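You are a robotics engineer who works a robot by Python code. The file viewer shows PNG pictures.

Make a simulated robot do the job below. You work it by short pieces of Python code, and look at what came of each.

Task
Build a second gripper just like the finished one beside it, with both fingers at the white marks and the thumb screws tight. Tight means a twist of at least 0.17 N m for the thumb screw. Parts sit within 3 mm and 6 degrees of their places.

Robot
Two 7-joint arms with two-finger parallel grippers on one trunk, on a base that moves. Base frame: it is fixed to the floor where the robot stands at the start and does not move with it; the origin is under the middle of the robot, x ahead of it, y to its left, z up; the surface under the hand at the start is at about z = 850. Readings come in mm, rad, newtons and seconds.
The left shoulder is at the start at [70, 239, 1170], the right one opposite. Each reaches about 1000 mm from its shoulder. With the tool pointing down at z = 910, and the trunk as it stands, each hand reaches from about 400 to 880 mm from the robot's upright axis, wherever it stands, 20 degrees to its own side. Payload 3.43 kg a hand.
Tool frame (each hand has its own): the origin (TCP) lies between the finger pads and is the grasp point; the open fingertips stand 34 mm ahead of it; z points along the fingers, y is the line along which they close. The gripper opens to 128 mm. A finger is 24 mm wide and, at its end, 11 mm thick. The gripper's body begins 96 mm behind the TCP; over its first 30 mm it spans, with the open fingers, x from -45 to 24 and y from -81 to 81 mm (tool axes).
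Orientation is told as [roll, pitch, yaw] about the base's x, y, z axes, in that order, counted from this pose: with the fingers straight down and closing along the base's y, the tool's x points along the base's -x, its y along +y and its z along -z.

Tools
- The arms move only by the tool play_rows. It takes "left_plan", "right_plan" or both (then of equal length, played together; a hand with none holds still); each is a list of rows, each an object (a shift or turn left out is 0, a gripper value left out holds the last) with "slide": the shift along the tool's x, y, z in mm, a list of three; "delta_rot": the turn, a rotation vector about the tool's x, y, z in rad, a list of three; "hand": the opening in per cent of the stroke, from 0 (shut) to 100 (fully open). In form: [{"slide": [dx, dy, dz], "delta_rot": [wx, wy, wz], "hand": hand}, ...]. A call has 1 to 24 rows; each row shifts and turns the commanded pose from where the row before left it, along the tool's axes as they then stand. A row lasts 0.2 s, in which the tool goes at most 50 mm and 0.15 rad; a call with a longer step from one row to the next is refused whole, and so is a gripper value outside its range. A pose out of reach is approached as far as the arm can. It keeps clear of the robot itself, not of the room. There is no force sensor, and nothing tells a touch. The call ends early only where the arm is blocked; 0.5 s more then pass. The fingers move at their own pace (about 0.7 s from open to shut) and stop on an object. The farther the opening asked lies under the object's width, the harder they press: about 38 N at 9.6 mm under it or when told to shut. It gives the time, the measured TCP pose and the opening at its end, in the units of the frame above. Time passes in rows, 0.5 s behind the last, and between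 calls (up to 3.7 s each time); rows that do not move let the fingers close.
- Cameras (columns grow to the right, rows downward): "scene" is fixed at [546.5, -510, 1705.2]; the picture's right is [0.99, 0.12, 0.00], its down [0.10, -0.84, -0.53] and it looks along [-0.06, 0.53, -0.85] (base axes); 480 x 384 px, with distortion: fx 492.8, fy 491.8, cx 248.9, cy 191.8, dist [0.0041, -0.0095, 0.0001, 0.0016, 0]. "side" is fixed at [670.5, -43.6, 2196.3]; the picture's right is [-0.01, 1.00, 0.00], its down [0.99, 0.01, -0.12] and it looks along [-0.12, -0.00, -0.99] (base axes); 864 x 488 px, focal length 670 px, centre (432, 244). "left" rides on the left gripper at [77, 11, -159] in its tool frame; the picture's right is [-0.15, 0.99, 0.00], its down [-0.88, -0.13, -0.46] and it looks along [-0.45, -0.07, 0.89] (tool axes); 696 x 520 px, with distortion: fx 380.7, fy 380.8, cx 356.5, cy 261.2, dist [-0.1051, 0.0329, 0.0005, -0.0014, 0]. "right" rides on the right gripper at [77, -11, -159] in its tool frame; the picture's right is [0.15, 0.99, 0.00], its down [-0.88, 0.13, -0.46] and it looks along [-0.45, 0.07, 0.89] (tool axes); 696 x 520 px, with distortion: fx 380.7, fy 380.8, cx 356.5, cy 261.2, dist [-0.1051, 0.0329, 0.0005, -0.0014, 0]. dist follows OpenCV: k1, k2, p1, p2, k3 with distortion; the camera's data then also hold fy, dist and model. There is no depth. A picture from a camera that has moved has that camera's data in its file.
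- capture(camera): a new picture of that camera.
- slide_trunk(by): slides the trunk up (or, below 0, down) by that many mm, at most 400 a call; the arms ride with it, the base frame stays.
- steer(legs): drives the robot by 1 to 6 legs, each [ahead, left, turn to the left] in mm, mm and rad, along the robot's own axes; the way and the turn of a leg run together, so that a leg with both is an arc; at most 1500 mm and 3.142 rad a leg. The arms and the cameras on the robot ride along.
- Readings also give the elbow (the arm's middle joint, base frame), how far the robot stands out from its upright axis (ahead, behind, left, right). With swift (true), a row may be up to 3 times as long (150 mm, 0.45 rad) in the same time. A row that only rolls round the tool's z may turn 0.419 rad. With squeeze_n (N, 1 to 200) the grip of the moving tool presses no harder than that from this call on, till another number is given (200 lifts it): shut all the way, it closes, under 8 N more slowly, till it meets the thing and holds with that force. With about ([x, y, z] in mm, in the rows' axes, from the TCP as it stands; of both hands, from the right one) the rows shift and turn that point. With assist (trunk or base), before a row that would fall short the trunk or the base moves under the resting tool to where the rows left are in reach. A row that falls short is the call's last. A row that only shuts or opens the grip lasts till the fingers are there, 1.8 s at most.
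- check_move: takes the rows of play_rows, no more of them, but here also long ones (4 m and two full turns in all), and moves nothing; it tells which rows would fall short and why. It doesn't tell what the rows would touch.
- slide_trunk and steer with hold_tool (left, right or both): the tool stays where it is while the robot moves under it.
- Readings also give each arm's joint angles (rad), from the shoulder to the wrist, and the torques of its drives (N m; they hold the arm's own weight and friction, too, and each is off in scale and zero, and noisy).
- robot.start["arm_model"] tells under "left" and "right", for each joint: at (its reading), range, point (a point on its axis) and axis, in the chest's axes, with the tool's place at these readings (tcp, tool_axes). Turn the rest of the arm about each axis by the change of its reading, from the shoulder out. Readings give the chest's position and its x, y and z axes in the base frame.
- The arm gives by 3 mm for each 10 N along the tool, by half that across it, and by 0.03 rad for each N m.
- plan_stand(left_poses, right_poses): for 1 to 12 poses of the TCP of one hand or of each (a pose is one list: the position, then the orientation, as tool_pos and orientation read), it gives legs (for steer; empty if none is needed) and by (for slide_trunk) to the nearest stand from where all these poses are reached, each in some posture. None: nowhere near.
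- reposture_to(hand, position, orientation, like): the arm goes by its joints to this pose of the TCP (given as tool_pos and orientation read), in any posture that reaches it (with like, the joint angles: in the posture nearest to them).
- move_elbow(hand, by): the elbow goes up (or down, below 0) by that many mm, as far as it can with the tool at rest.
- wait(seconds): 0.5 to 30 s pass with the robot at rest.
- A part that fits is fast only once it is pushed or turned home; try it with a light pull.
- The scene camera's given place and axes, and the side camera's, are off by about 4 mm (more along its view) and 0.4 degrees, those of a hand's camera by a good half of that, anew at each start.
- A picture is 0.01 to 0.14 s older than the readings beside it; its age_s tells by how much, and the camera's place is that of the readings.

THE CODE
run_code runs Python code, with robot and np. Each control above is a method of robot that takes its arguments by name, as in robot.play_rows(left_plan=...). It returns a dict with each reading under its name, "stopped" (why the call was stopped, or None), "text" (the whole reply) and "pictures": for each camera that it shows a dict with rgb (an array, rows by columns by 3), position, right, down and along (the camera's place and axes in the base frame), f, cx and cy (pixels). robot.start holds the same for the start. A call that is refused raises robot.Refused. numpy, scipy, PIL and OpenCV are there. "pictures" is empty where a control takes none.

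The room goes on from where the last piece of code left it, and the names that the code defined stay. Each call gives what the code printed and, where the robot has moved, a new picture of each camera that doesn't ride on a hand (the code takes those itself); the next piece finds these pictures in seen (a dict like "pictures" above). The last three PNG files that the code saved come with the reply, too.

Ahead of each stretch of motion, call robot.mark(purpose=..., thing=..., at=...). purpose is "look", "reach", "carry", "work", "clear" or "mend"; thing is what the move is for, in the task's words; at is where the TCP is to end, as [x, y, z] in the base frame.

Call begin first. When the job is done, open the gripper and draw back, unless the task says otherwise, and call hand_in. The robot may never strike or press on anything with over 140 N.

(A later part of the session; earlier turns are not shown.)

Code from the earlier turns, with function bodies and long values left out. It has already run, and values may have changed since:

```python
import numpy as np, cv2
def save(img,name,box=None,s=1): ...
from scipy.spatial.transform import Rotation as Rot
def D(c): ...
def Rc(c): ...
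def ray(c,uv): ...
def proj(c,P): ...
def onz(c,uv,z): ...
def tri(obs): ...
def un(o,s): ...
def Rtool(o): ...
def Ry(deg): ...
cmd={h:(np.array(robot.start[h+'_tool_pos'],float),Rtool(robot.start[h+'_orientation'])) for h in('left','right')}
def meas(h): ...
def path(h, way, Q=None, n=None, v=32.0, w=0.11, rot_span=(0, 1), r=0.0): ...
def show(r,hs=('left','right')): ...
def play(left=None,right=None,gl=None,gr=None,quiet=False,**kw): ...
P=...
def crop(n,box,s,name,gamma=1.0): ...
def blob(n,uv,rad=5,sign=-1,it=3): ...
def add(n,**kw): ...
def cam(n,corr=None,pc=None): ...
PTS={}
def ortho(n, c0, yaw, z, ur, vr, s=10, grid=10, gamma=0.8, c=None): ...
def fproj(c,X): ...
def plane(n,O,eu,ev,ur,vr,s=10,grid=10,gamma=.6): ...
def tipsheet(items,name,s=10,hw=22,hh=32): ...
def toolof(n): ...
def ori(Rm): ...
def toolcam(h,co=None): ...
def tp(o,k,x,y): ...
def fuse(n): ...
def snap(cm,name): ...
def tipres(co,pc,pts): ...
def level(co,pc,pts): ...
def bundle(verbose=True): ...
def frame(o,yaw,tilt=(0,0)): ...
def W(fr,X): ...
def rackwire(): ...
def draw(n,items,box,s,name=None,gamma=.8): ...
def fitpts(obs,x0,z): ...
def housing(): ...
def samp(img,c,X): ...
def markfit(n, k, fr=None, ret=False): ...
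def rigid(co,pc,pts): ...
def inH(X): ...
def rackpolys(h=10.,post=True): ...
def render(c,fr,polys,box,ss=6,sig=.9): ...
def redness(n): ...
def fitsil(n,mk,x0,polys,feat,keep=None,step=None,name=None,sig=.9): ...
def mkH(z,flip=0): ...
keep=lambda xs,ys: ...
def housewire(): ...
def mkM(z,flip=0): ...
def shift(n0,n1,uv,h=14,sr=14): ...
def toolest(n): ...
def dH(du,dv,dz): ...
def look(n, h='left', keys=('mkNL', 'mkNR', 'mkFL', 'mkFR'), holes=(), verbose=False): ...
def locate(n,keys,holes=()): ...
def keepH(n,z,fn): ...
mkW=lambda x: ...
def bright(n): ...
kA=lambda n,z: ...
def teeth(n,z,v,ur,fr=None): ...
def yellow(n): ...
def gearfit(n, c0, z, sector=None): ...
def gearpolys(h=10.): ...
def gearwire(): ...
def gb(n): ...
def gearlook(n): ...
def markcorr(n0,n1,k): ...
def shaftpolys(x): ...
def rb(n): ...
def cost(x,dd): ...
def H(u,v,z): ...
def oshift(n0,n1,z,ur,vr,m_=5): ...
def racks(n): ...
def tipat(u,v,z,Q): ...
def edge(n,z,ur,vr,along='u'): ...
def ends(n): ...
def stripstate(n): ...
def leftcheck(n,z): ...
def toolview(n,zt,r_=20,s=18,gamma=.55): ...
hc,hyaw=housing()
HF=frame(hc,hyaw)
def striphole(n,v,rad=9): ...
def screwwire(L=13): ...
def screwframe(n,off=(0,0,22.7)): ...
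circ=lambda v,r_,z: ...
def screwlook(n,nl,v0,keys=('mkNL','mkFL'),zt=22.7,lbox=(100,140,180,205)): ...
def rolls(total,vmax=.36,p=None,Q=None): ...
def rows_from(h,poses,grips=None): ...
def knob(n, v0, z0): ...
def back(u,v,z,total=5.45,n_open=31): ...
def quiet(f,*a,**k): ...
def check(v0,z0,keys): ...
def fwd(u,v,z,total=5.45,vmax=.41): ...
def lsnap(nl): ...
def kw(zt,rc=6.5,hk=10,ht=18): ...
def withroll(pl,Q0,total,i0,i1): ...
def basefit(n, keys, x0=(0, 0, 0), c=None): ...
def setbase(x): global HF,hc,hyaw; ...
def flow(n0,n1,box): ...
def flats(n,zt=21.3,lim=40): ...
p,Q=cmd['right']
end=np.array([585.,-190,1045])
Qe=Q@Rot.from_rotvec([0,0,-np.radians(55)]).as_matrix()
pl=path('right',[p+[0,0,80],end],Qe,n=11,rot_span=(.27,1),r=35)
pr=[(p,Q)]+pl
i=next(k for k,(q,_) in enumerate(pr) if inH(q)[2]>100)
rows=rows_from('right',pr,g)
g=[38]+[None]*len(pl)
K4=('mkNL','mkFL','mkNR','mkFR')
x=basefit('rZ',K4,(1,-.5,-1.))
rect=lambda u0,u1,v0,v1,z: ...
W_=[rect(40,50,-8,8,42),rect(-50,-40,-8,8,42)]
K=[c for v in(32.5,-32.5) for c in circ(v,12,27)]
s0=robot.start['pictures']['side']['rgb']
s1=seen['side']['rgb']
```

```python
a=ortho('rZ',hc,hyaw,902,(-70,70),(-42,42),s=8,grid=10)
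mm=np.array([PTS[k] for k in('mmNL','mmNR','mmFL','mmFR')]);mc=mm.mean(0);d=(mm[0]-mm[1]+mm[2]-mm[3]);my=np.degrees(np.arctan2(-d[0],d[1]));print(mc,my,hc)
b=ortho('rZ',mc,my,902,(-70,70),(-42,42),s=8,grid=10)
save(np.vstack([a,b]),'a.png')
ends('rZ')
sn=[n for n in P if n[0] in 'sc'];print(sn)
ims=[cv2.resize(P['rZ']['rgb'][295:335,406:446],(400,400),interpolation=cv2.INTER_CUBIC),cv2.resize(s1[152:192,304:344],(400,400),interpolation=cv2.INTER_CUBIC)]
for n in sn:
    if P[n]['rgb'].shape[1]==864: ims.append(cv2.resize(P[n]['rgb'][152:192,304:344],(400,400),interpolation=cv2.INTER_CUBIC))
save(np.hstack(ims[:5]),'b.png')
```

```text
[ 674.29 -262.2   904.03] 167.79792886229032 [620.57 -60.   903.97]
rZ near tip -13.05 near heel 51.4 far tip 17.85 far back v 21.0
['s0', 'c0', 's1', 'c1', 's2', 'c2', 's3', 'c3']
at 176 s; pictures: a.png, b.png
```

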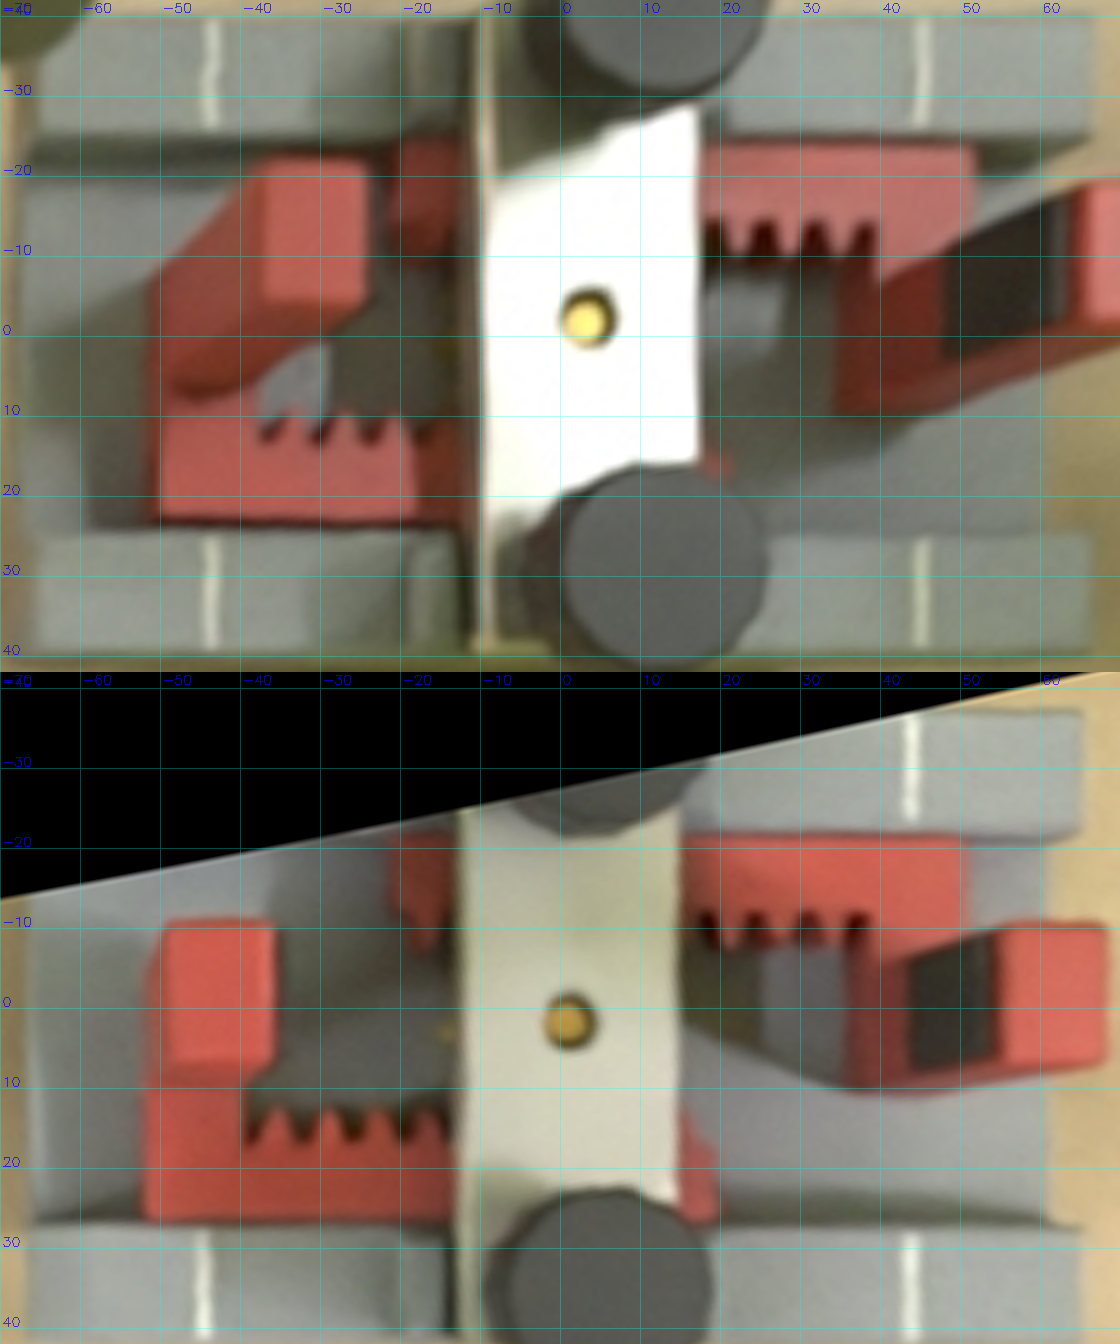

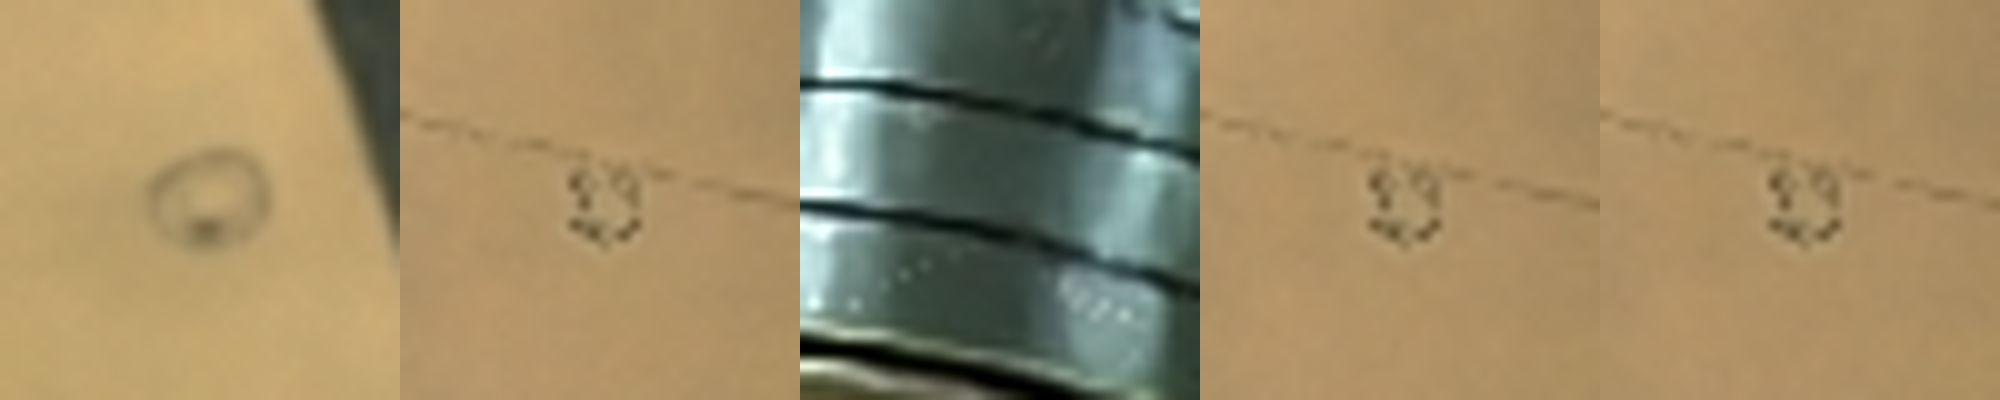

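Request:
hand_in()

```text
Handed in.
```

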